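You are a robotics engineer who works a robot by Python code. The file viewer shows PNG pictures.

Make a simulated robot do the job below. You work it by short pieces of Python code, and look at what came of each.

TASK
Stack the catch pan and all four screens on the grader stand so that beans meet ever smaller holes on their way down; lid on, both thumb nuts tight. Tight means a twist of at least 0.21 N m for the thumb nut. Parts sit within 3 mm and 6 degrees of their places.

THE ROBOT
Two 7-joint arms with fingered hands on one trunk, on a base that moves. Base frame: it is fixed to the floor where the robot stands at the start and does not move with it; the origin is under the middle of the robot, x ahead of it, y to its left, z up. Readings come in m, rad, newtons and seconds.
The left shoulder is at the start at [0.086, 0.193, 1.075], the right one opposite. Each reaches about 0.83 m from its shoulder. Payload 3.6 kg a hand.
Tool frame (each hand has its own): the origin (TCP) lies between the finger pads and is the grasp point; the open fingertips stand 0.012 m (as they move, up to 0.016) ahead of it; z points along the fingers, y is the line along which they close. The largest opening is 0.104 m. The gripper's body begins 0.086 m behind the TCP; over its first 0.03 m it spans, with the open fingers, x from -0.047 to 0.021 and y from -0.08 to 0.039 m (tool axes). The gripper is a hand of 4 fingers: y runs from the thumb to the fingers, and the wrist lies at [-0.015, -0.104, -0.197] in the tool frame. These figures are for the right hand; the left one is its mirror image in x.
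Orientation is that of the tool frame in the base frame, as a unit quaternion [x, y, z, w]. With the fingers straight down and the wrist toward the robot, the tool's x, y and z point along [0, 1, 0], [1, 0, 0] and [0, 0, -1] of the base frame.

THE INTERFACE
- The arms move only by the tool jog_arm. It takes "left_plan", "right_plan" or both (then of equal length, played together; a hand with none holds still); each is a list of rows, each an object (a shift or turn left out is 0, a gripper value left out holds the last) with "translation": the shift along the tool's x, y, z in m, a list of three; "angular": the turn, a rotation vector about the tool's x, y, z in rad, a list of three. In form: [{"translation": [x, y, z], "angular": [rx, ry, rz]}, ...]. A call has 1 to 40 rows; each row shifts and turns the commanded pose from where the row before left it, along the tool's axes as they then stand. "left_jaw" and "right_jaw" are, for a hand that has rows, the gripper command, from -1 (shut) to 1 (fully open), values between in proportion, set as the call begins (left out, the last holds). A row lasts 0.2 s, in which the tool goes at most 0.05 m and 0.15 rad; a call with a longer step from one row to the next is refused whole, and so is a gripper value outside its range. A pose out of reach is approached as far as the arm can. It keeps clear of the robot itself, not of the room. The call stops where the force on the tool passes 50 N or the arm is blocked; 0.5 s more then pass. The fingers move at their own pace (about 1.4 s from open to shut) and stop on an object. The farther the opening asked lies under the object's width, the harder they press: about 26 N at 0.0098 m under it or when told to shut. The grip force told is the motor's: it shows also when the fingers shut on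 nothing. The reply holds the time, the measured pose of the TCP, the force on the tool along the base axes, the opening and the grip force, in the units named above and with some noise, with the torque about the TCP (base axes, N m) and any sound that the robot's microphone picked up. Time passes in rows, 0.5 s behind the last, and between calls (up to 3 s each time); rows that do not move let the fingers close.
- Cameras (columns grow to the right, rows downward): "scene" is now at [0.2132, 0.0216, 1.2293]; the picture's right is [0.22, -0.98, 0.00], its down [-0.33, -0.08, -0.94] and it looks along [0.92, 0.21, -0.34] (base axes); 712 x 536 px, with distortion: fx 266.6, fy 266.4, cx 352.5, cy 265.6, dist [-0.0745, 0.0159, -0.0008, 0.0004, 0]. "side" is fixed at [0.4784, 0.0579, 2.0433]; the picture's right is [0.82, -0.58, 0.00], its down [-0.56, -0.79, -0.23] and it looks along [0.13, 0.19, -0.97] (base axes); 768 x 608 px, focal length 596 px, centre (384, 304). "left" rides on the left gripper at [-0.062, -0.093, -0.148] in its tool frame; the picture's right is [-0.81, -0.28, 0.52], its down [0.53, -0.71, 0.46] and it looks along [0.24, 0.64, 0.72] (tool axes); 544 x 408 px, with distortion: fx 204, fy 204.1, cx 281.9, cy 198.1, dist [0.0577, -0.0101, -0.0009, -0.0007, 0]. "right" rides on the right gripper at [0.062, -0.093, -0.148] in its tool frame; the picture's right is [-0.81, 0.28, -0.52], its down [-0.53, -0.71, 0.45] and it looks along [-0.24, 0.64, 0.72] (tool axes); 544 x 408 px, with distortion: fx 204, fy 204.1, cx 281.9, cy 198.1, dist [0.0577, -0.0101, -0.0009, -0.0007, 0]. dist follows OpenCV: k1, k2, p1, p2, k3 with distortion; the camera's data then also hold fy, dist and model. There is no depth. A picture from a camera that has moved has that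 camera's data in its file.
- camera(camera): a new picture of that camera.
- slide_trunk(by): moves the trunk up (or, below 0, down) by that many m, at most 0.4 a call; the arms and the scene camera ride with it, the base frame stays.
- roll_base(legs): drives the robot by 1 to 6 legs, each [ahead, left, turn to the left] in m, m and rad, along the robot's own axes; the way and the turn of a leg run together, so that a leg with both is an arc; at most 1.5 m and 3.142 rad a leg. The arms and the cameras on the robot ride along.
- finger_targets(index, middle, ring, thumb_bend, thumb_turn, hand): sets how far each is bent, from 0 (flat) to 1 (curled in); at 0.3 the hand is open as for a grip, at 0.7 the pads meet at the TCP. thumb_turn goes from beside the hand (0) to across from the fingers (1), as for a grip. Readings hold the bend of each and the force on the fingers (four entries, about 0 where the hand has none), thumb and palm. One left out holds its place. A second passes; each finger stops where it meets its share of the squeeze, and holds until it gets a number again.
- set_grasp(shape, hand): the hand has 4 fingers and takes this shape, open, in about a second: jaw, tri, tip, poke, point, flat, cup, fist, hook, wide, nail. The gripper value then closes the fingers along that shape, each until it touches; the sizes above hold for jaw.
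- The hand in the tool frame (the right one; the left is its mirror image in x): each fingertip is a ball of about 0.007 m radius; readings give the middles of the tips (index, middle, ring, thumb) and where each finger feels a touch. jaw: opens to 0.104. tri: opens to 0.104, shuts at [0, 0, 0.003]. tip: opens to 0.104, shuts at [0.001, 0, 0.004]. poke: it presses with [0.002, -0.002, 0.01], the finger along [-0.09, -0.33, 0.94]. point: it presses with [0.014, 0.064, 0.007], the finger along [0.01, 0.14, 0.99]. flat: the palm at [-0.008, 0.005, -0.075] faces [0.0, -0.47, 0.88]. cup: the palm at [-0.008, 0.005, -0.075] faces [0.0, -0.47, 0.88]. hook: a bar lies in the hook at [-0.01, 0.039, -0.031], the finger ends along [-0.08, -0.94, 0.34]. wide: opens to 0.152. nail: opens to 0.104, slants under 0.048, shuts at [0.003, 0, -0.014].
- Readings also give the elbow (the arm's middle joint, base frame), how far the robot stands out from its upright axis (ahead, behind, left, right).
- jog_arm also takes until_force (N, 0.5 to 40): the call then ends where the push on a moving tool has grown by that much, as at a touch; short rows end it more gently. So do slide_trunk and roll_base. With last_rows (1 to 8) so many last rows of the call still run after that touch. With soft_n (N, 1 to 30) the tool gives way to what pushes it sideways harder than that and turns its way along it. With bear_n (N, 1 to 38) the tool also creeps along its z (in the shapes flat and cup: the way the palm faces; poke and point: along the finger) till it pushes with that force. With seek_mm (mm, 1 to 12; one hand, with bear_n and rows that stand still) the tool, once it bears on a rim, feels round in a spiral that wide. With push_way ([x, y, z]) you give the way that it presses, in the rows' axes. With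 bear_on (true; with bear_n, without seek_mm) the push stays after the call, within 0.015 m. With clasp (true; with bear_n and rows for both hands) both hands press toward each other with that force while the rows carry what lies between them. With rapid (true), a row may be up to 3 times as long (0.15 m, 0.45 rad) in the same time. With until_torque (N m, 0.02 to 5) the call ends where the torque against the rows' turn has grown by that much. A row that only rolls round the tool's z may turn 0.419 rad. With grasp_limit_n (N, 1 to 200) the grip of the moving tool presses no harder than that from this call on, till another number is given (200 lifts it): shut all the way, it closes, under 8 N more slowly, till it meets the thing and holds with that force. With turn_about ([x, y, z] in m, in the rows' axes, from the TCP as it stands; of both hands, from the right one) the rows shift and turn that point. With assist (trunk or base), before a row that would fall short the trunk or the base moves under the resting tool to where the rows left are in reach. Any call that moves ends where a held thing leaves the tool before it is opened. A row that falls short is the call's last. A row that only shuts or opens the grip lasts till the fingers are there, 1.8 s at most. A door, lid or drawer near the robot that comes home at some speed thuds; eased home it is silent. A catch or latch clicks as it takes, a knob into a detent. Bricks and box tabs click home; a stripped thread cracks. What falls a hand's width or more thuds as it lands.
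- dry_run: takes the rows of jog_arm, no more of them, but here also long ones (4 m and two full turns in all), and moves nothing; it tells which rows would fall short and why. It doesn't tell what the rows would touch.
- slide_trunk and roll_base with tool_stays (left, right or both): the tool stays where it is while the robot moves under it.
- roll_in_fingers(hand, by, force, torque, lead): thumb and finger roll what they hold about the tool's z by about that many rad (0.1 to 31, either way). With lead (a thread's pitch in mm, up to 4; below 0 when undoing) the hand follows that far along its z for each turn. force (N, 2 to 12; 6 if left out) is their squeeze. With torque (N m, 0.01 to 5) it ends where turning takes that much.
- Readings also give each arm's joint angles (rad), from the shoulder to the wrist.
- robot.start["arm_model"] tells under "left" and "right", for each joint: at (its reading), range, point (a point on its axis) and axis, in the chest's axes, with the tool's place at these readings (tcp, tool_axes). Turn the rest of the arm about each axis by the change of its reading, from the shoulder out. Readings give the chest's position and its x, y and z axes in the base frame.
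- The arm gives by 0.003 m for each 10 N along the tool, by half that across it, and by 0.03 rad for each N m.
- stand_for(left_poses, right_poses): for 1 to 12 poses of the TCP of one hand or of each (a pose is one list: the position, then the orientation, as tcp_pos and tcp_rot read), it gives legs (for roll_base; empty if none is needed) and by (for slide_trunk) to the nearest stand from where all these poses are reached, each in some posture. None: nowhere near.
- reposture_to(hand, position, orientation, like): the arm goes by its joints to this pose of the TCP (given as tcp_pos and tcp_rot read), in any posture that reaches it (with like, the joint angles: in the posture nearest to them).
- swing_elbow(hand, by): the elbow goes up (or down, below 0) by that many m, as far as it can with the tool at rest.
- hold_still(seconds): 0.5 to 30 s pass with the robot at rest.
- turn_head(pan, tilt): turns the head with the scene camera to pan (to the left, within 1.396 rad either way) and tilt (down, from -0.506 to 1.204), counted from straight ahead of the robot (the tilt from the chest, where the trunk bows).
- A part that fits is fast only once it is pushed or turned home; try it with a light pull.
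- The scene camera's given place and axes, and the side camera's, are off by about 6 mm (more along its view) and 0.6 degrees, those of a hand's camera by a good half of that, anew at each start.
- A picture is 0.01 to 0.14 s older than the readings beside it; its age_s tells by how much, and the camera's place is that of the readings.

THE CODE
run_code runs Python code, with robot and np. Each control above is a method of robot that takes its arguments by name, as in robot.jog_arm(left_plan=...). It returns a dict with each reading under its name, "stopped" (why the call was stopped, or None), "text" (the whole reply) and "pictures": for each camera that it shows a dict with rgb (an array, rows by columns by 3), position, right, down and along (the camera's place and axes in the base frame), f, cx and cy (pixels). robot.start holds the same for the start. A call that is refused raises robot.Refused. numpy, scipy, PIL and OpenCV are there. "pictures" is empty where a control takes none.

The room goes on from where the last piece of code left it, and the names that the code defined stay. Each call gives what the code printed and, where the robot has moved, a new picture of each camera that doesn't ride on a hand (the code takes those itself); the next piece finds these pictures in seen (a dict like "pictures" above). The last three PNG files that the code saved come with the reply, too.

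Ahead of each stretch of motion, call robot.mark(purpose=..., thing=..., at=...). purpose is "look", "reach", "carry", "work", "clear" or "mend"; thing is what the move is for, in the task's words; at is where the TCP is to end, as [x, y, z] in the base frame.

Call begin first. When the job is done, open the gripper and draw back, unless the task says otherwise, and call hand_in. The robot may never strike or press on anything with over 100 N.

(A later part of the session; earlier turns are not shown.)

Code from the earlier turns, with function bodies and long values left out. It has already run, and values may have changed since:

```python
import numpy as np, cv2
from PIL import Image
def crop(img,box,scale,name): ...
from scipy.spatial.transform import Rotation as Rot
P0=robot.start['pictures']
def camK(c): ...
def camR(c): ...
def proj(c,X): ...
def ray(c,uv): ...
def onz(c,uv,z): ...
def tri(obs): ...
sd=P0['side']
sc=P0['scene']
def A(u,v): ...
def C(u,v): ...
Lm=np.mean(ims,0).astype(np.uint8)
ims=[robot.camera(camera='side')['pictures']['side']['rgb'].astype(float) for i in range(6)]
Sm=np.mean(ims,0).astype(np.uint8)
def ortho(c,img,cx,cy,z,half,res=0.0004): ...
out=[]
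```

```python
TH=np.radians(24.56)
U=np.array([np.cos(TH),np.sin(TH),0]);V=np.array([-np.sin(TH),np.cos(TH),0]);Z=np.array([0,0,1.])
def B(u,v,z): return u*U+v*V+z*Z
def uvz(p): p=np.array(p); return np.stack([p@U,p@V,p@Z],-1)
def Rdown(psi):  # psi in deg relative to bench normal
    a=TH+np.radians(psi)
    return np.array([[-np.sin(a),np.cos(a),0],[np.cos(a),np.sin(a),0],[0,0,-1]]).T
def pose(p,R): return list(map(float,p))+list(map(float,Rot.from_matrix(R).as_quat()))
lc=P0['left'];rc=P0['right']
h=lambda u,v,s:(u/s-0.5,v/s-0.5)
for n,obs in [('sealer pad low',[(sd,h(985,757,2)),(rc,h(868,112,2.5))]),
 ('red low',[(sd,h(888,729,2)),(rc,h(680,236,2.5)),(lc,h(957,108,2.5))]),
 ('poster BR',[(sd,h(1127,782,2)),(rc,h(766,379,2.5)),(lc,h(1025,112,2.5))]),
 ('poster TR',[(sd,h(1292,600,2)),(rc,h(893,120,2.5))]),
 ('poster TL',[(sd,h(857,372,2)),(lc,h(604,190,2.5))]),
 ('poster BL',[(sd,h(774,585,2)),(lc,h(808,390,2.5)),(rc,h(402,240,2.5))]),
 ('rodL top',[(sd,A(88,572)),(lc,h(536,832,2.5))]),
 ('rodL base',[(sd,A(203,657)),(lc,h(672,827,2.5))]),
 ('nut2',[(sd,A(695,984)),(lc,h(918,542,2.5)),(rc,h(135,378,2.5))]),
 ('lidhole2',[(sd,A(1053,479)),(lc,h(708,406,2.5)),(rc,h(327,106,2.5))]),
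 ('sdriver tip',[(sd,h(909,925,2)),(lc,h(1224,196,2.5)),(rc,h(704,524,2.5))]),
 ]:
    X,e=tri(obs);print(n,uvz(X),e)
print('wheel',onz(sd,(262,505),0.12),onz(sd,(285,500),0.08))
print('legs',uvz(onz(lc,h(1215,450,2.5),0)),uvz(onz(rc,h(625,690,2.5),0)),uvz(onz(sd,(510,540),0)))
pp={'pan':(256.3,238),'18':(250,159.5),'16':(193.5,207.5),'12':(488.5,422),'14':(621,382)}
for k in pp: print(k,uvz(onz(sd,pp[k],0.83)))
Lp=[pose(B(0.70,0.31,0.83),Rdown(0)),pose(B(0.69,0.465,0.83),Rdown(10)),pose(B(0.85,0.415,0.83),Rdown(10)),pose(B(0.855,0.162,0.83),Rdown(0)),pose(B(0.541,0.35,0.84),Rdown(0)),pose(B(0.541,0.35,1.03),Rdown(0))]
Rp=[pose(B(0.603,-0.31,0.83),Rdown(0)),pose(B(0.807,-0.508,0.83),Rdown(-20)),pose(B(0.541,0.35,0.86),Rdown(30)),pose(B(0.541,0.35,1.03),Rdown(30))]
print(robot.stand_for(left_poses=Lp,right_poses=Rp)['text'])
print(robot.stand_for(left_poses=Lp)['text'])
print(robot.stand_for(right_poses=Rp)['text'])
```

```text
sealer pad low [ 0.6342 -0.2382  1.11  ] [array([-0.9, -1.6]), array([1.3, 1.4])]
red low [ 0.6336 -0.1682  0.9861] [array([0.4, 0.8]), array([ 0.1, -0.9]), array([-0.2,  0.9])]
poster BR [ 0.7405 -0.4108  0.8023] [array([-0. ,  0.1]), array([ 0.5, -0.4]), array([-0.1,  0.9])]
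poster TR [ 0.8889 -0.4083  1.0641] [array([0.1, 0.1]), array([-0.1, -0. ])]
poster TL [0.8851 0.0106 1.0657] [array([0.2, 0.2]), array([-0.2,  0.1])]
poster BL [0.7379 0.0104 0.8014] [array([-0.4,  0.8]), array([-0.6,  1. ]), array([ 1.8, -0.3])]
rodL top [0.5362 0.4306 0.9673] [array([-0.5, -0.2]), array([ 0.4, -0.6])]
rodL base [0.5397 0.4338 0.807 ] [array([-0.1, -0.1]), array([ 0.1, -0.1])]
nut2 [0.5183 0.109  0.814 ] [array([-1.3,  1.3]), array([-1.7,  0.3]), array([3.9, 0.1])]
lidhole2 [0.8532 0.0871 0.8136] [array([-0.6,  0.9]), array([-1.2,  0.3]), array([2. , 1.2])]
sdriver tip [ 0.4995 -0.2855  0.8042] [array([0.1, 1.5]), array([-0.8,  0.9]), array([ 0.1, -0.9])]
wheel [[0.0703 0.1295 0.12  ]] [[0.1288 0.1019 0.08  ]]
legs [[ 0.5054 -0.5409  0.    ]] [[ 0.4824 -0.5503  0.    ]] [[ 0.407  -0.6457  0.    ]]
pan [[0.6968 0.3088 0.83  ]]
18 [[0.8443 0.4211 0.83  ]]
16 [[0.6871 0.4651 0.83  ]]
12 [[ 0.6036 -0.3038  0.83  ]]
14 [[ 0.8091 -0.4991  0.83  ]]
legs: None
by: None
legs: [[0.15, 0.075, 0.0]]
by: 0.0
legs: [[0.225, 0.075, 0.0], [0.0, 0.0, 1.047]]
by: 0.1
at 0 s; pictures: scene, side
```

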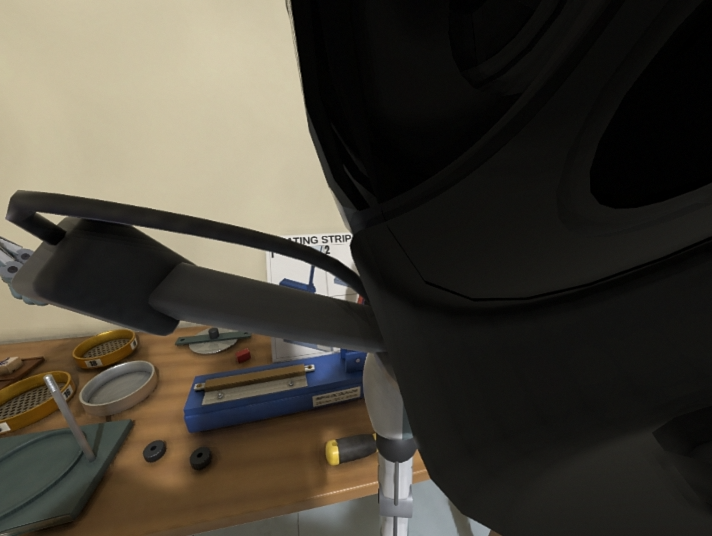

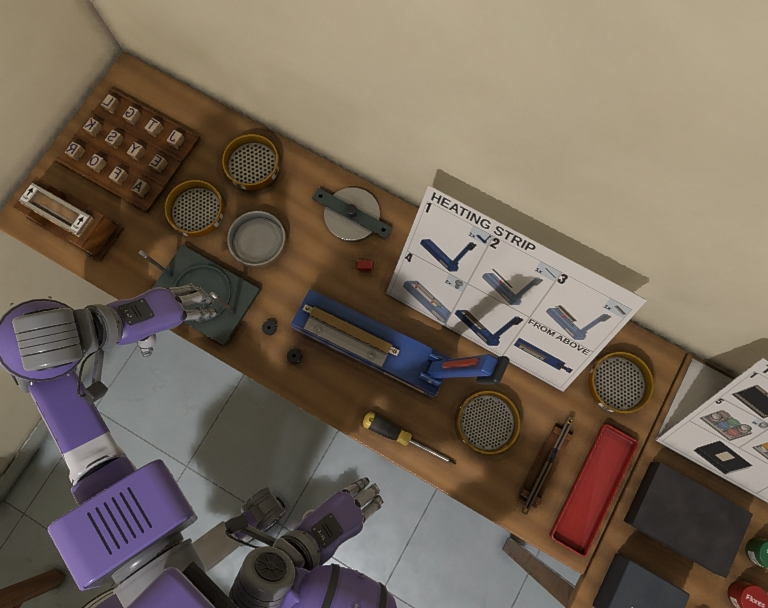

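```python
AM=robot.start['arm_model']
def fk(hand,q):
    m=AM[hand];R=np.eye(3);t=np.zeros(3);pts=[];axs=[]
    for i in range(7):
        a=np.array(m['axis'][i]);a=a/np.linalg.norm(a);p=np.array(m['point'][i])
        pts.append(R@p+t);axs.append(R@a)
        d=q[i]-m['at'][i];K=np.array([[0,-a[2],a[1]],[a[2],0,-a[0]],[-a[1],a[0],0]]);Ri=np.eye(3)+np.sin(d)*K+(1-np.cos(d))*K@K
        t=R@(p-Ri@p)+t;R=R@Ri
    return R@np.array(m['tcp'])+t,R@np.array(m['tool_axes']).T,np.array(pts),np.array(axs)
def chestT(u0,v0,hd,cx=0.0705,cz=1.0859,pitch=np.arcsin(0.5596)):
    Rz=Rot.from_euler('z',TH+np.radians(hd)).as_matrix()
    return B(u0,v0,0)+Rz@np.array([cx,0,cz]),Rz@Rot.from_euler('y',pitch).as_matrix()
def ik(hand,ch,p,R,q0,iters=120):
    cp,cR=ch;pt=cR.T@(p-cp);Rt=cR.T@R;rg=np.array(AM[hand]['range']);q=np.array(q0,float);mid=rg.mean(1);hw=(rg[:,1]-rg[:,0])/2
    for it in range(iters):
        x,Rx,pts,axs=fk(hand,q)
        e=np.r_[pt-x,0.3*Rot.from_matrix(Rt@Rx.T).as_rotvec()]
        J=np.vstack([np.cross(axs,x-pts).T,0.3*axs.T])
        s=(q-mid)/hw;w=np.ones(7)
        for k in range(3):
            Jw=J*w;Ji=Jw.T@np.linalg.inv(Jw@Jw.T+1e-4*np.eye(6))
            dq=w*(Ji@e)+ (0.1*w*((np.eye(7)-Ji@Jw)@(-s**5*w)) if it<iters-15 else 0)
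            bad=((q+dq>rg[:,1])|(q+dq<rg[:,0]))&(np.abs(s)>0.995)
            if not bad.any(): break
            w[bad]=0
        dq*=min(1,0.3/np.abs(dq).max()) if np.abs(dq).max()>0 else 1
        q=np.clip(q+dq,rg[:,0],rg[:,1])
    x,Rx,pts,axs=fk(hand,q)
    err=np.linalg.norm(pt-x)+0.3*np.linalg.norm(Rot.from_matrix(Rt@Rx.T).as_rotvec())
    marg=np.minimum(q-rg[:,0],rg[:,1]-q)
    return q,err,marg,uvz(cp+cR@pts[3])
def test(hand,ch,lst):
    q=AM[hand]['at']
    for n,u,v,z,psi in lst:
        q,err,m,el=ik(hand,ch,B(u,v,z),Rdown(psi),q)
        print('  ',hand,n,'err %.3f'%err,'marg %.2f j%d'%(m.min(),m.argmin()+1),'q',np.round(q,2),'elbow',np.round(el,2))
LL=[('pan',.697,.309,.83,0),('16',.687,.465,.83,0),('18',.844,.421,.83,0),('lid',.855,.162,.83,0),('st',.541,.35,.84,0),('sthi',.541,.35,1.01,0),('rodR',.541,.27,.97,0),('rodL',.541,.43,.97,0)]
RR=[('12',.604,-.304,.83,0),('14',.809,-.499,.83,-20),('st',.541,.35,.86,30),('sthi',.541,.35,1.01,30),('lid',.855,.162,.83,20),('rodR',.541,.27,.97,30)]
for st in [(0.17,0.03,0),(0.17,0.25,0)]:
    print(st);ch=chestT(*st);test('left',ch,LL);test('right',ch,RR)
```

```text
(0.17, 0.03, 0)
   left pan err 0.000 marg 0.43 j4 q [-0.32  2.03  0.6   2.08  0.97 -0.77  1.24] elbow [0.39 0.49 1.15]
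   left 16 err 0.000 marg 0.71 j4 q [ 0.01  1.7   0.34  1.81  1.35 -0.7   0.44] elbow [0.31 0.53 1.1 ]
   left 18 err 0.000 marg 0.32 j2 q [-0.68  2.24  0.86  1.19  1.76 -0.58  0.28] elbow [0.47 0.45 1.12]
   left lid err 0.001 marg 0.00 j2 q [-1.07  2.57  1.57  1.4   0.98 -1.09  0.97] elbow [0.53 0.37 1.05]
   left st err 0.012 marg 0.00 j4 q [-0.22  1.18  0.8   2.51  0.99 -1.23  0.67] elbow [0.2  0.52 0.99]
   left sthi err 0.000 marg 0.08 j4 q [-0.01  1.44  1.27  2.43  1.55 -1.61  0.73] elbow [0.26 0.54 1.06]
   left rodR err 0.034 marg 0.00 j4 q [ 0.37  1.75  0.65  2.51  1.5  -1.36  1.07] elbow [0.3  0.53 1.14]
   left rodL err 0.000 marg 0.22 j4 q [-0.18  1.22  1.33  2.3   1.46 -1.53  0.38] elbow [0.21 0.53 1.01]
   right 12 err 0.000 marg 0.19 j4 q [ 1.54  1.66 -1.16  2.33 -2.18  0.92 -2.24] elbow [ 0.26 -0.48  1.08]
   right 14 err 0.000 marg 0.23 j7 q [ 2.01  1.11 -1.49  1.04 -1.82  0.87 -2.77] elbow [ 0.42 -0.43  1.05]
   right st err 0.059 marg 0.00 j2 q [ 2.14 -0.4  -1.62  1.47 -2.2   1.46 -1.66] elbow [ 0.53 -0.01  1.07]
   right sthi err 0.037 marg 0.00 j2 q [ 2.62 -0.4  -1.46  1.36 -1.79  1.39 -1.76] elbow [ 0.5  -0.01  1.2 ]
   right lid err 0.000 marg 0.28 j2 q [ 2.13 -0.12 -1.72  0.79 -1.9   0.92 -2.42] elbow [ 0.56 -0.1   1.06]
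   right rodR err 0.000 marg 0.20 j2 q [ 2.5  -0.2  -1.51  1.75 -1.89  1.43 -1.65] elbow [ 0.54 -0.07  1.18]
(0.17, 0.25, 0)
   left pan err 0.000 marg 0.00 j2 q [-0.76  2.57  1.16  2.06  0.91 -1.23  1.68] elbow [0.53 0.59 1.12]
   left 16 err 0.000 marg 0.34 j4 q [-0.45  2.15  0.76  2.18  0.89 -0.91  1.46] elbow [0.43 0.69 1.15]
   left 18 err 0.000 marg 0.05 j2 q [-0.76  2.52  1.07  1.47  1.19 -0.82  1.09] elbow [0.52 0.6  1.12]
   left lid err 0.392 marg 0.00 j2 q [-0.96  2.57  1.42  1.5   0.98 -1.32  1.56] elbow [0.53 0.59 1.08]
   left st err 0.050 marg 0.00 j4 q [-0.59  2.51  1.02  2.51  0.93 -1.37  2.  ] elbow [0.51 0.61 1.16]
   left sthi err 0.006 marg 0.00 j4 q [ 0.01  2.36  1.21  2.51  1.63 -1.31  1.68] elbow [0.4  0.64 1.27]
   left rodR err 0.050 marg 0.00 j2 q [-0.38  2.57  1.45  2.48  1.45 -1.52  1.99] elbow [0.49 0.59 1.23]
   left rodL err 0.045 marg 0.00 j4 q [ 0.18  2.09  0.82  2.51  1.54 -1.21  1.36] elbow [0.35 0.7  1.23]
   right 12 err 0.048 marg 0.00 j7 q [ 1.34  1.81 -1.09  1.79 -1.62  0.57 -3.  ] elbow [ 0.23 -0.25  1.12]
   right 14 err 0.152 marg 0.00 j7 q [ 2.12  1.15 -1.78  0.67 -1.6   0.62 -3.  ] elbow [ 0.41 -0.21  1.06]
   right st err 0.000 marg 0.23 j4 q [ 2.28  0.21 -1.73  2.28 -2.22  1.41 -1.49] elbow [0.57 0.02 1.11]
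   right sthi err 0.000 marg 0.34 j4 q [ 2.51  0.24 -1.37  2.18 -1.77  1.52 -1.69] elbow [0.55 0.01 1.19]
   right lid err 0.000 marg 0.46 j7 q [ 2.15  0.52 -1.7   1.32 -1.9   0.87 -2.54] elbow [ 0.54 -0.07  1.07]
   right rodR err 0.000 marg 0.09 j4 q [ 2.41  0.53 -1.4   2.43 -1.85  1.49 -1.73] elbow [ 0.53 -0.07  1.15]
at 0 s; pictures: none, as the robot has not moved
```

```python
print('S1');test('left',chestT(0.03,0.05,0),[('panhi',.697,.309,1.03,0),('pan',.697,.309,.83,0),('sthi',.541,.35,1.03,0),('st',.541,.35,.84,0)])
print('S2');ch=chestT(0.08,-0.27,0);test('left',ch,[('carry',.50,-0.15,1.0,-10),('12',.604,-.304,.83,-20),('carry',.50,-0.15,1.03,-10)]);test('right',ch,[('carry',.5,-.45,1.0,10),('14',.809,-.499,.83,0),('14',.809,-.499,.83,10),('carry',.5,-.45,1.0,10)])
for st in [(0.08,0.2,0),(0.10,0.22,0)]:
    print(st);ch=chestT(*st)
    test('left',ch,[('sthi',.541,.35,1.03,-10),('st',.541,.35,.86,-10),('16',.687,.465,.83,-10),('18',.844,.421,.83,-10),('rodL',.541,.43,.97,-10)])
    test('right',ch,[('sthi',.541,.35,1.03,25),('st',.541,.35,.88,25),('lid',.855,.162,.83,20),('nut1',.547,.186,.81,20),('nut2',.52,.109,.81,20),('rodR',.541,.27,.97,20),('rodL',.541,.43,.97,30)])
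```

```text
S1
   left panhi err 0.000 marg 0.20 j2 q [-0.43  2.37  1.18  1.35  1.6  -1.1   0.58] elbow [0.33 0.44 1.19]
   left pan err 0.000 marg 0.20 j2 q [-0.67  2.37  0.92  1.47  1.32 -0.68  0.9 ] elbow [0.35 0.44 1.13]
   left sthi err 0.000 marg 0.52 j4 q [ 0.08  1.94  0.84  2.    1.56 -1.19  0.75] elbow [0.2  0.53 1.18]
   left st err 0.000 marg 0.39 j4 q [-0.2   1.93  0.53  2.12  1.01 -0.79  1.12] elbow [0.22 0.53 1.14]
S2
   left carry err 0.000 marg 0.09 j4 q [-0.07  2.22  1.1   2.43  1.5  -1.18  1.34] elbow [0.31 0.15 1.23]
   left 12 err 0.077 marg 0.00 j2 q [-1.14  2.57  1.61  1.98  0.86 -1.32  1.22] elbow [0.44 0.07 1.03]
   left carry err 0.000 marg 0.14 j4 q [-0.05  2.22  1.18  2.37  1.6  -1.24  1.27] elbow [0.3  0.16 1.24]
   right carry err 0.000 marg 0.08 j4 q [ 2.27  1.18 -1.15  2.43 -1.72  1.57 -2.08] elbow [ 0.31 -0.74  1.1 ]
   right 14 err 0.000 marg 0.49 j7 q [ 2.13  0.62 -1.67  1.1  -1.91  0.89 -2.51] elbow [ 0.44 -0.62  1.06]
   right 14 err 0.000 marg 0.19 j7 q [ 2.11  0.63 -1.63  1.05 -1.76  0.84 -2.81] elbow [ 0.44 -0.62  1.06]
   right carry err 0.000 marg 0.08 j4 q [ 2.28  1.18 -1.16  2.43 -1.72  1.57 -2.08] elbow [ 0.31 -0.74  1.1 ]
(0.08, 0.2, 0)
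   left sthi err 0.000 marg 0.27 j4 q [-0.04  2.18  1.07  2.24  1.58 -1.17  1.09] elbow [0.3  0.63 1.23]
   left st err 0.000 marg 0.12 j4 q [-0.41  2.19  0.86  2.39  0.92 -1.01  1.48] elbow [0.35 0.63 1.17]
   left 16 err 0.000 marg 0.35 j2 q [-0.52  2.21  0.77  1.72  1.3  -0.59  0.8 ] elbow [0.36 0.63 1.15]
   left 18 err 0.052 marg 0.00 j2 q [-1.01  2.57  1.45  0.89  1.46 -0.79  0.28] elbow [0.44 0.54 1.06]
   left rodL err 0.000 marg 0.21 j4 q [-0.1   1.87  0.96  2.31  1.41 -1.15  0.89] elbow [0.25 0.68 1.15]
   right sthi err 0.000 marg 0.45 j1 q [ 2.52  0.1  -1.43  1.74 -1.81  1.47 -1.89] elbow [0.46 0.01 1.19]
   right st err 0.000 marg 0.50 j2 q [ 2.3   0.1  -1.69  1.87 -2.12  1.31 -1.69] elbow [0.48 0.01 1.11]
   right lid err 0.013 marg 0.00 j7 q [ 2.11  0.06 -1.7   0.5  -1.57  0.81 -3.  ] elbow [0.48 0.02 1.05]
   right nut1 err 0.000 marg 0.30 j4 q [ 2.06  0.62 -1.71  2.21 -2.39  1.3  -1.76] elbow [ 0.44 -0.15  1.04]
   right nut2 err 0.000 marg 0.12 j4 q [ 1.92  0.93 -1.58  2.4  -2.42  1.28 -1.92] elbow [ 0.37 -0.22  1.02]
   right rodR err 0.000 marg 0.47 j4 q [ 2.42  0.34 -1.51  2.04 -1.92  1.46 -1.75] elbow [ 0.46 -0.07  1.15]
   right rodL err 0.000 marg 0.28 j2 q [ 2.44 -0.13 -1.54  1.55 -1.9   1.33 -1.91] elbow [0.46 0.08 1.16]
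(0.1, 0.22, 0)
   left sthi err 0.000 marg 0.21 j4 q [-0.03  2.22  1.11  2.31  1.59 -1.19  1.19] elbow [0.32 0.65 1.24]
   left st err 0.000 marg 0.05 j4 q [-0.45  2.24  0.91  2.46  0.89 -1.08  1.58] elbow [0.38 0.64 1.17]
   left 16 err 0.000 marg 0.36 j2 q [-0.5   2.2   0.77  1.84  1.18 -0.63  0.95] elbow [0.37 0.65 1.15]
   left 18 err 0.027 marg 0.00 j2 q [-1.    2.57  1.42  1.    1.41 -0.81  0.39] elbow [0.46 0.56 1.07]
   left rodL err 0.000 marg 0.12 j4 q [-0.08  1.89  0.96  2.39  1.4  -1.17  1.  ] elbow [0.28 0.7  1.16]
   right sthi err 0.000 marg 0.45 j1 q [ 2.52  0.16 -1.41  1.86 -1.79  1.5  -1.83] elbow [0.48 0.01 1.19]
   right st err 0.000 marg 0.52 j4 q [ 2.31  0.15 -1.69  1.99 -2.13  1.35 -1.63] elbow [0.5  0.01 1.12]
   right lid err 0.000 marg 0.08 j7 q [ 2.1   0.19 -1.62  0.71 -1.7   0.85 -2.92] elbow [ 0.5  -0.    1.05]
   right nut1 err 0.000 marg 0.20 j4 q [ 2.03  0.7  -1.69  2.31 -2.42  1.33 -1.76] elbow [ 0.44 -0.15  1.04]
   right nut2 err 0.000 marg 0.03 j4 q [ 1.86  1.02 -1.53  2.48 -2.44  1.29 -1.94] elbow [ 0.37 -0.22  1.02]
   right rodR err 0.000 marg 0.36 j4 q [ 2.43  0.4  -1.5   2.15 -1.91  1.49 -1.71] elbow [ 0.47 -0.07  1.15]
   right rodL err 0.000 marg 0.34 j2 q [ 2.44 -0.06 -1.53  1.69 -1.91  1.37 -1.84] elbow [0.48 0.08 1.16]
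at 0 s; pictures: none, as the robot has not moved
```

```python
import itertools,time
QL=np.array([-0.3,2.0,0.8,1.9,1.3,-0.9,0.9]);QR=np.array([2.2,0.5,-1.6,1.7,-1.95,1.2,-2.0])
def best(hand,ch,u,v,z,psis):
    b=(-9,None)
    for psi in psis:
        q,err,m,el=ik(hand,ch,B(u,v,z),Rdown(psi),QL if hand=='left' else QR,45)
        s=min(m.min(),q[3]-0.5) if err<0.002 else -err
        if s>b[0]: b=(s,psi)
    return b
t0=time.time();res=[]
for u0,v0,hd in itertools.product([0.08,0.12,0.16],[-0.3,-0.38,-0.46],[0,-12,-24]):
    ch=chestT(u0,v0,hd)
    r=[best('left',ch,.604,-.304,.83,[0,-20]),best('right',ch,.809,-.499,.83,[-15,0,15])]
    res.append((min(x[0] for x in r),u0,v0,hd,[(round(a,2),b) for a,b in r]))
for r in sorted(res,reverse=True)[:8]: print(r)
print(time.time()-t0)
res=[]
for u0,v0,hd in itertools.product([0.08,0.11,0.14],[0.14,0.19,0.24],[-10,0,10]):
    ch=chestT(u0,v0,hd)
    r=[best('left',ch,.541,.35,.86,[-15,10]),best('left',ch,.844,.421,.83,[-15,10]),best('right',ch,.541,.35,.88,[25]),best('right',ch,.855,.162,.83,[0,20]),best('right',ch,.52,.109,.81,[0,20]),best('right',ch,.541,.43,.97,[30])]
    res.append((min(x[0] for x in r),u0,v0,hd,[(round(a,2),b) for a,b in r]))
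for r in sorted(res,reverse=True)[:8]: print(r)
```

```text
(np.float64(0.32139480261681186), 0.08, -0.46, 0, [(np.float64(0.32), -20), (np.float64(0.48), 0)])
(np.float64(0.24699821325670612), 0.12, -0.46, 0, [(np.float64(0.25), -20), (np.float64(0.73), 0)])
(np.float64(0.17113472240809668), 0.08, -0.38, -12, [(np.float64(0.27), -20), (np.float64(0.17), 0)])
(np.float64(0.16628249404376083), 0.12, -0.3, -12, [(np.float64(0.17), -20), (np.float64(0.61), -15)])
(np.float64(0.16079169529220882), 0.08, -0.3, -12, [(np.float64(0.16), -20), (np.float64(0.23), -15)])
(np.float64(0.154168613635155), 0.12, -0.38, 0, [(np.float64(0.15), -20), (np.float64(0.76), 0)])
(np.float64(0.12694903528435786), 0.16, -0.38, 0, [(np.float64(0.13), -20), (np.float64(0.69), 0)])
(np.float64(0.12001939387419425), 0.08, -0.38, 0, [(np.float64(0.12), -20), (np.float64(0.6), 0)])
4.861833095550537
(np.float64(0.045778520098918474), 0.11, 0.14, 0, [(np.float64(0.05), -15), (np.float64(0.05), -15), (np.float64(0.29), 25), (np.float64(0.1), 0), (np.float64(0.11), 0), (np.float64(0.07), 30)])
(np.float64(0.0021717388288098327), 0.11, 0.19, 0, [(np.float64(0.02), -15), (np.float64(0.0), -15), (np.float64(0.45), 25), (np.float64(0.3), 0), (np.float64(0.02), 0), (np.float64(0.24), 30)])
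(np.float64(-0.01896430468415604), 0.14, 0.14, 0, [(np.float64(-0.02), -15), (np.float64(0.15), -15), (np.float64(0.27), 25), (np.float64(0.44), 20), (np.float64(0.02), 0), (np.float64(0.07), 30)])
(np.float64(-0.021035749139685086), 0.11, 0.24, 0, [(np.float64(0.04), 10), (np.float64(-0.02), -15), (np.float64(0.43), 25), (np.float64(0.41), 0), (np.float64(-0.0), 20), (np.float64(0.4), 30)])
(np.float64(-0.024902614758568496), 0.08, 0.14, 0, [(np.float64(0.15), -15), (np.float64(-0.02), 10), (np.float64(0.31), 25), (np.float64(-0.02), 20), (np.float64(0.2), 0), (np.float64(0.07), 30)])
(np.float64(-0.02784032241768574), 0.11, 0.24, -10, [(np.float64(-0.03), 10), (np.float64(0.2), -15), (np.float64(0.42), 25), (np.float64(-0.02), 20), (np.float64(0.12), 20), (np.float64(0.2), 30)])
(np.float64(-0.027957835025395818), 0.14, 0.19, 0, [(np.float64(-0.03), -15), (np.float64(0.09), -15), (np.float64(0.43), 25), (np.float64(0.57), 0), (np.float64(-0.02), 0), (np.float64(0.23), 30)])
(np.float64(-0.02860006190756401), 0.11, 0.19, -10, [(np.float64(-0.03), -15), (np.float64(0.28), -15), (np.float64(0.26), 25), (np.float64(-0.01), 0), (np.float64(0.15), 0), (np.float64(0.04), 30)])
at 0 s; pictures: none, as the robot has not moved
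```

```python
from scipy.spatial.transform import Slerp
from scipy.interpolate import PchipInterpolator
ST=dict(robot.start)
def upd(r):
    for k,v in r.items():
        if k not in('pictures',): ST[k]=v
    return r
def cur(hand): return np.array(ST[hand+'_tcp_pos'],float),Rot.from_quat(ST[hand+'_tcp_rot']).as_matrix()
def chest(): return np.array(ST['chest position'],float),np.array(ST['chest axes'],float).T
def dense(wps,rad=0.05):
    # polyline of (p,R) with rounded corners -> dense positions, rotvecs (world, rel. to first), path parameter
    R0=wps[0][1]
    X=np.array([np.r_[p,0.28*Rot.from_matrix(R@R0.T).as_rotvec()] for p,R in wps])
    pts=[X[0]]
    for i in range(1,len(X)-1):
        a,b,c=X[i-1],X[i],X[i+1];la=np.linalg.norm(b-a);lc_=np.linalg.norm(c-b);r=min(rad,la/2,lc_/2)
        s=b+(a-b)*r/la;e=b+(c-b)*r/lc_
        for t in np.linspace(0,1,15): pts.append((1-t)**2*s+2*t*(1-t)*b+t*t*e)
    pts.append(X[-1]);pts=np.array(pts)
    s=np.r_[0,np.cumsum(np.linalg.norm(np.diff(pts,axis=0),axis=1)+1e-9)]
    return pts,s,R0
def nrows(wps,step,rad=0.05): return max(2,int(np.ceil(dense(wps,rad)[1][-1]/step))+2)
def sample(wps,n,rad=0.05):
    pts,s,R0=dense(wps,rad)
    w=np.minimum(1,np.minimum((np.arange(n)+1)/3,(n-np.arange(n))/3.5));t=np.cumsum(w)/w.sum()*s[-1]
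    Y=np.array([np.interp(t,s,pts[:,k]) for k in range(6)]).T
    return [(y[:3],Rot.from_rotvec(y[3:]/0.28).as_matrix()@R0) for y in Y]
def torows(start,poses):
    p,R=start;rows=[]
    for p1,R1 in poses:
        rows.append({'translation':[float(x) for x in R.T@(p1-p)],'angular':[float(x) for x in Rot.from_matrix(R.T@R1).as_rotvec()]});p,R=p1,R1
    return rows
def plan(step=0.038,rad=0.05,n=None,**h):
    W={k:[cur(k)]+list(v) for k,v in h.items()}
    n=n or max(nrows(w,step,rad) for w in W.values())
    PS={k:sample(w,n,rad) for k,w in W.items()}
    return {k+'_plan':torows(W[k][0],PS[k]) for k in W},PS
def W_(u,v,z,psi): return (B(u,v,z),Rdown(psi))
def show(r,hands=('left','right')):
    upd(r);print('t',r.get('time_s'),'stopped:',r['stopped'])
    for hnd in hands:
        p,R=cur(hnd);y=uvz(R[:,1]);
        print(hnd,'uvz',uvz(p),'psi %.1f'%np.degrees(np.arctan2(y[1],y[0])),'zax',uvz(R[:,2]),'F',uvz(ST[hnd+'_contact_force']).round(1),'M',uvz(ST[hnd+'_moment']).round(2),'w',ST[hnd+'_gripper_width'],'g',ST[hnd+'_grasp_force'])
        print('   q',ST[hnd+'_joint angles'],'elbow',uvz(ST[hnd+'_elbow']),'ff',ST[hnd+'_finger forces'])
    extra=[l for l in r['text'].split('\n') if not any(l.startswith(x) for x in('left_','right_','time_s','trunk travel','robot x','stands out','chest','head pan'))]
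    if extra: print(extra)
def seg(a,b,r,n=8): return [(np.array(a)+(np.array(b)-np.array(a))*t,r) for t in np.linspace(0,1,n)]
def handpts(hand,half=0.083):
    P=[]
    for x in (0.008,-0.011,-0.030):
        P+=seg((x,half,-0.012),(x,half,-0.04),0.010,4)+seg((x,half,-0.04),(x,0.03,-0.095),0.012,5)
    P+=seg((0,-half,-0.012),(0,-half,-0.04),0.010,4)+seg((0,-half,-0.04),(0,-0.04,-0.1),0.02,5)
    P+=seg((-0.013,0.0,-0.11),(-0.015,-0.104,-0.197),0.045,8)
    P+=[(np.array([0.065,-0.10,-0.156]),0.025)]+seg((0.065,-0.10,-0.156),(0,-0.07,-0.18),0.012,5)
    X=np.array([p for p,r in P],float);r=np.array([r for p,r in P])
    if hand=='left': X[:,0]*=-1
    return X,r
OBS={'rodR':((.541,.27,.81),(.541,.27,.975),.004),'rodL':((.54,.432,.81),(.54,.432,.975),.004),'sealarm':((.634,-.13,.87),(.634,-.225,1.13),.025),'sealpad':((.634,-.235,1.10),(.634,-.25,1.13),.03),
     'sealbody':((.634,.11,.82),(.634,-.13,.82),.055),'posterR':((.74,-.41,.8),(.889,-.408,1.065),.005),'posterL':((.738,.01,.8),(.885,.01,1.066),.005)}
def dseg(X,a,b):
    a=np.array(a);b=np.array(b);t=np.clip((X-a)@(b-a)/((b-a)@(b-a)),0,1);return np.linalg.norm(X-a-t[:,None]*(b-a),axis=1)
def clear(hand,poses,half=0.083,ch=None,q=None,verbose=True):
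    X,r=handpts(hand,half);ch=ch or chest();q=ST[hand+'_joint angles'] if q is None else q;out={};mm=(9,0,0)
    for i,(p,R) in enumerate(poses):
        q,err,m,el=ik(hand,ch,p,R,q,25)
        if m.min()-err*10<mm[0]: mm=(round(m.min()-err*10,2),i,m.argmin()+1)
        Y=uvz(p+X@R.T);wr=uvz(p+R@np.array([0.015 if hand=='left' else -0.015,-0.104,-0.197]))
        F=np.array([wr+(el-wr)*t for t in np.linspace(0.1,1,12)])
        for k,(a,b,ro) in OBS.items():
            for nm,YY,rr in(('hand',Y,r),('arm',F,0.06)):
                d=(dseg(YY,a,b)-rr-ro);j=d.argmin()
                if d[j]<out.get((k,nm),(0.06,))[0]: out[(k,nm)]=(round(float(d[j]),3),i,int(j))
    if verbose: print(hand,'margin',mm,'q',np.round(q,2),'elbow',el.round(2),out)
    return q
for psi in (-25,-10,0,10):
    print(psi);clear('left',[W_(.697,.309,z,psi) for z in(1.0,0.9,.85,.815)]);clear('left',[W_(.541,.35,z,psi) for z in(.9,.87,.83)])
rp=(np.array([0.38,-0.2,1.0]),Rdown(-24.56))
pl,PS=plan(left=[W_(.56,.34,1.06,-15),W_(.66,.325,.99,-10),W_(.697,.309,.92,-10)],right=[rp])
print(len(pl['left_plan']));clear('left',PS['left']);clear('right',PS['right'])
print(robot.dry_run(**pl)['text'])
```

```text
-25
left margin (np.float64(0.78), 0, np.int64(6)) q [-0.27  1.65  0.59  1.33  1.89 -0.69 -0.33] elbow [0.33 0.4  1.08] {('rodR', 'hand'): (0.015, 3, 44), ('rodL', 'arm'): (0.015, 3, 2), ('rodR', 'arm'): (0.051, 3, 1), ('rodL', 'hand'): (0.053, 3, 43)}
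left margin (np.float64(0.42), 0, np.int64(6)) q [-0.05  0.9   1.06  1.88  1.32 -1.36 -0.3 ] elbow [0.18 0.41 0.93] {('rodR', 'hand'): (0.043, 2, 36), ('rodL', 'hand'): (0.012, 2, 38), ('rodL', 'arm'): (0.06, 2, 0)}
-10
left margin (np.float64(0.76), 0, np.int64(6)) q [-0.22  1.61  0.58  1.46  1.48 -0.71  0.24] elbow [0.32 0.41 1.08] {('rodR', 'hand'): (0.018, 3, 44), ('rodR', 'arm'): (0.03, 3, 0), ('rodL', 'arm'): (0.028, 3, 2)}
left margin (np.float64(0.43), 0, np.int64(6)) q [-0.07  0.87  1.05  1.99  1.13 -1.34  0.03] elbow [0.17 0.41 0.92] {('rodR', 'hand'): (0.044, 2, 36), ('rodL', 'hand'): (0.018, 2, 37)}
0
left margin (np.float64(0.73), 0, np.int64(6)) q [-0.22  1.61  0.58  1.52  1.27 -0.76  0.57] elbow [0.32 0.41 1.08] {('rodR', 'hand'): (0.033, 3, 44), ('rodR', 'arm'): (0.016, 3, 0), ('rodL', 'arm'): (0.04, 3, 2)}
left margin (np.float64(0.42), 0, np.int64(6)) q [-0.09  0.87  1.03  2.05  1.   -1.35  0.26] elbow [0.17 0.41 0.92] {('rodR', 'hand'): (0.044, 2, 36), ('rodL', 'hand'): (0.02, 1, 36)}
10
left margin (np.float64(0.68), 0, np.int64(6)) q [-0.24  1.64  0.59  1.56  1.12 -0.84  0.87] elbow [0.33 0.4  1.08] {('rodR', 'hand'): (0.023, 3, 43), ('rodR', 'arm'): (0.004, 3, 0), ('rodL', 'arm'): (0.052, 3, 2)}
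left margin (np.float64(0.39), 0, np.int64(6)) q [-0.12  0.89  1.01  2.1   0.89 -1.38  0.5 ] elbow [0.17 0.42 0.93] {('rodR', 'hand'): (0.043, 2, 37), ('rodL', 'hand'): (0.02, 1, 36)}
12
left margin (np.float64(0.01), 0, np.int64(6)) q [-0.2   1.58  0.92  1.47  1.46 -1.06  0.18] elbow [0.32 0.41 1.08] {}
right margin (np.float64(-0.19), 9, np.int64(4)) q [ 2.37  1.23 -1.17  2.51 -1.64  1.68 -1.89] elbow [-0.01 -0.52  1.11] {}
right hand would fall short: row 7, 8, 9, 10, 12 (row 7: joint 4 at its end (1 is at the shoulder); short by 0.021 m and 0.0 rad; the last pose is in reach with the trunk moved by -0.05 m; with assist the robot looks for a place from which the rows are in reach)
left fingertips at the last pose, as now bent (base frame): [[0.564, 0.579, 0.917], [0.56, 0.596, 0.916], [0.557, 0.612, 0.92], [0.449, 0.555, 0.918]]
right fingertips at the last pose, as now bent (base frame): [[0.438, -0.195, 0.998], [0.439, -0.212, 0.997], [0.439, -0.229, 1.001], [0.321, -0.201, 0.999]]
at 0 s; pictures: scene, side
```

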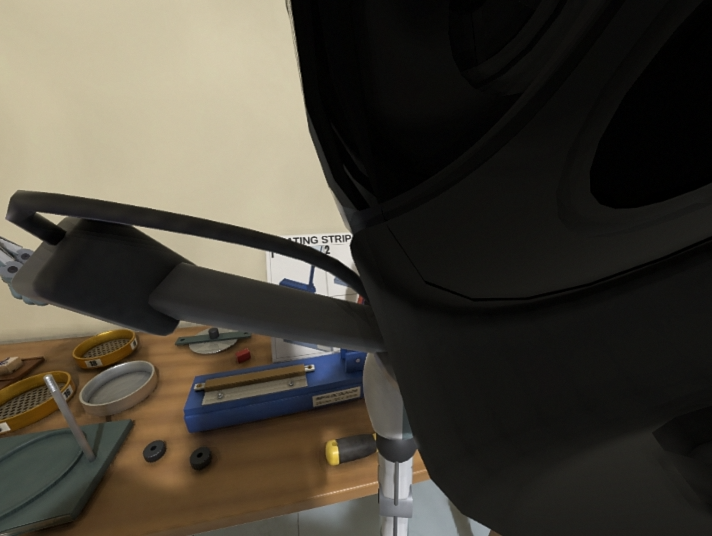

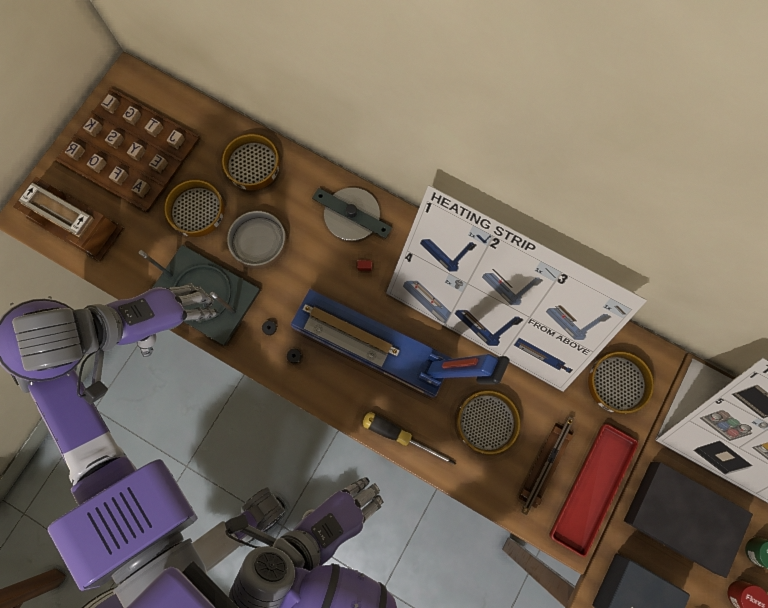

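```python
rp=(np.array([0.46,-0.2,1.0]),Rdown(-24.56))
pl,PS=plan(left=[W_(.56,.34,1.07,-15),W_(.68,.32,1.0,-10),W_(.697,.309,.91,-10)],right=[rp])
clear('left',PS['left']);clear('right',PS['right'])
t=robot.dry_run(**pl)['text'];print(t)
FR={}  # stored frames
def grab(name,cams,n=3):
    for c in cams:
        ps=[robot.camera(camera=c) for i in range(n)]
        pics=[p['pictures'][c] for p in ps];d=dict(pics[-1]);d['rgb']=np.mean([p['rgb'] for p in pics],0).round().astype(np.uint8)
        for k in('position','right','down','along'): d[k]=np.mean([p[k] for p in pics],0)
        Rm=Rot.from_matrix(np.array([d['right'],d['down'],d['along']])).as_matrix();d['right'],d['down'],d['along']=Rm
        d['cam']=c;d['tcp']={hh:cur(hh) for hh in('left','right')};d['tips']={hh:np.array(ST[hh+'_fingertips']) for hh in('left','right')}
        FR[name+'_'+c]=d
    return ps[-1]
r=grab('s0',['side','scene','left','right'],4);print(r.keys())
if 'short' not in t:
    robot.mark(purpose='reach',thing='catch pan',at=list(B(.697,.309,.82)))
    r=upd(robot.set_grasp(shape='wide',hand='left'));print(r['left_fingertips'],r['left_gripper_width'])
    r=robot.jog_arm(**pl);show(r)
    r=robot.turn_head(pan=0.95,tilt=0.25);show(r);print(r['text'])
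    grab('s1',['side','scene','left'])
    crop(FR['s1_left']['rgb'],(0,0,544,408),2.5,'a.png');crop(FR['s1_scene']['rgb'],(0,0,712,536),2,'b.png')
```

```text
left margin (np.float64(0.01), 0, np.int64(6)) q [-0.2   1.58  0.89  1.47  1.45 -1.03  0.19] elbow [0.32 0.41 1.08] {}
right margin (np.float64(0.11), 6, np.int64(4)) q [ 2.34  1.14 -1.29  2.31 -1.81  1.59 -2.  ] elbow [ 0.02 -0.52  1.11] {}
every row is in reach
left fingertips at the last pose, as now bent (base frame): [[0.564, 0.579, 0.907], [0.56, 0.595, 0.906], [0.557, 0.612, 0.91], [0.449, 0.555, 0.908]]
right fingertips at the last pose, as now bent (base frame): [[0.518, -0.194, 0.997], [0.52, -0.211, 0.996], [0.52, -0.228, 1.0], [0.402, -0.2, 0.998]]
dict_keys(['stopped', 'text', 'taken', 'pictures'])
[[-0.0063, 0.0827, -0.014], [0.0115, 0.0791, -0.0109], [0.0283, 0.0794, -0.0132], [-0.0005, -0.0829, -0.0153]] 0.1498
t 4.0 stopped: None
left uvz [0.6949 0.3092 0.9103] psi -10.2 zax [-0.0009  0.0018 -1.    ] F [ 0.9  0.7 -0.2] M [-0.03  0.03  0.02] w 0.1515 g 0.3
   q [-0.087, 1.583, 0.773, 1.475, 1.457, -1.028, 0.19] elbow [0.3166 0.4067 1.0816] ff [0.1, 0.0, 0.0, 0.0, 0.0, 0.0]
right uvz [ 0.3357 -0.3728  1.0004] psi -24.6 zax [ 0.0019  0.0007 -1.    ] F [-0.4  0.8  0.8] M [ 0.01  0.   -0.01] w 0.1036 g 0.2
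   q [2.375, 1.145, -1.33, 2.311, -1.808, 1.571, -1.998] elbow [ 0.0201 -0.5217  1.1142] ff [0.0, 0.0, 0.1, 0.0, 0.1, 0.1]
["left joints allow a turn about the tool's z of: [1.222, -2.443]", "right joints allow a turn about the tool's z of: [5.236, -0.698]"]
t 5.5 stopped: None
left uvz [0.6953 0.3093 0.9106] psi -10.2 zax [-0.0009  0.0018 -1.    ] F [-0.2  0.7  0.2] M [-0.01 -0.03  0.01] w 0.1515 g 0.0
   q [-0.087, 1.583, 0.773, 1.473, 1.459, -1.028, 0.188] elbow [0.3166 0.4067 1.0816] ff [0.0, 0.1, 0.1, 0.0, 0.0, 0.1]
right uvz [ 0.3357 -0.3725  1.0004] psi -24.6 zax [ 0.0019  0.0007 -1.    ] F [-0.5  0.3 -0.2] M [0.03 0.03 0.01] w 0.1036 g 0.1
   q [2.375, 1.145, -1.33, 2.311, -1.808, 1.573, -1.997] elbow [ 0.0215 -0.522   1.1118] ff [0.0, 0.1, 0.0, 0.0, 0.0, 0.1]
time_s: 5.5
left_tcp_pos: [0.5038, 0.5703, 0.9106]
left_tcp_rot: [0.613, 0.79, 0.0, -0.001]
left_contact_force: [-0.5, 0.5, 0.2]
left_moment: [0.0, -0.03, 0.01]
left_gripper_width: 0.1515
left_grasp_force: 0.0
left_shape: wide
left_bend: [0.14, 0.16, 0.13, 0.0, 1.0]
left_finger forces: [0.0, 0.1, 0.1, 0.0, 0.0, 0.1]
left_fingertips: [[-0.0063, 0.0827, -0.014], [0.0109, 0.0829, -0.0129], [0.0287, 0.0841, -0.0172], [-0.0005, -0.0829, -0.0153]]
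left_joint angles: [-0.087, 1.583, 0.773, 1.473, 1.459, -1.028, 0.188]
left_elbow: [0.1189, 0.5015, 1.0816]
right_tcp_pos: [0.4602, -0.1993, 1.0004]
right_tcp_rot: [0.708, 0.707, 0.001, 0.0]
right_contact_force: [-0.6, 0.1, -0.2]
right_moment: [0.01, 0.04, 0.01]
right_gripper_width: 0.1036
right_grasp_force: 0.1
right_shape: jaw
right_bend: [0.3, 0.3, 0.3, 0.3, 0.97]
right_finger forces: [0.0, 0.1, 0.0, 0.0, 0.0, 0.1]
right_fingertips: [[0.0063, 0.0584, 0.0028], [-0.0107, 0.0592, 0.0046], [-0.0277, 0.0584, 0.0], [0.0, -0.0587, 0.0014]]
right_joint angles: [2.375, 1.145, -1.33, 2.311, -1.808, 1.573, -1.997]
right_elbow: [0.2365, -0.4658, 1.1118]
trunk travel left (down, up): [-0.304, 0.232]
robot x, y, heading: [0.0019, -0.0002, -0.004]
stands out: [0.598, 0.283, 0.628, 0.53]
chest position: [0.0701, 0.0001, 1.0871]
chest axes: [[0.8292, 0.0, -0.5589], [0.0, 1.0, 0.0], [0.5589, 0.0, 0.8292]]
head pan, tilt: [0.951, 0.25]
at 5 s; pictures: scene, side, a.png, b.png
```

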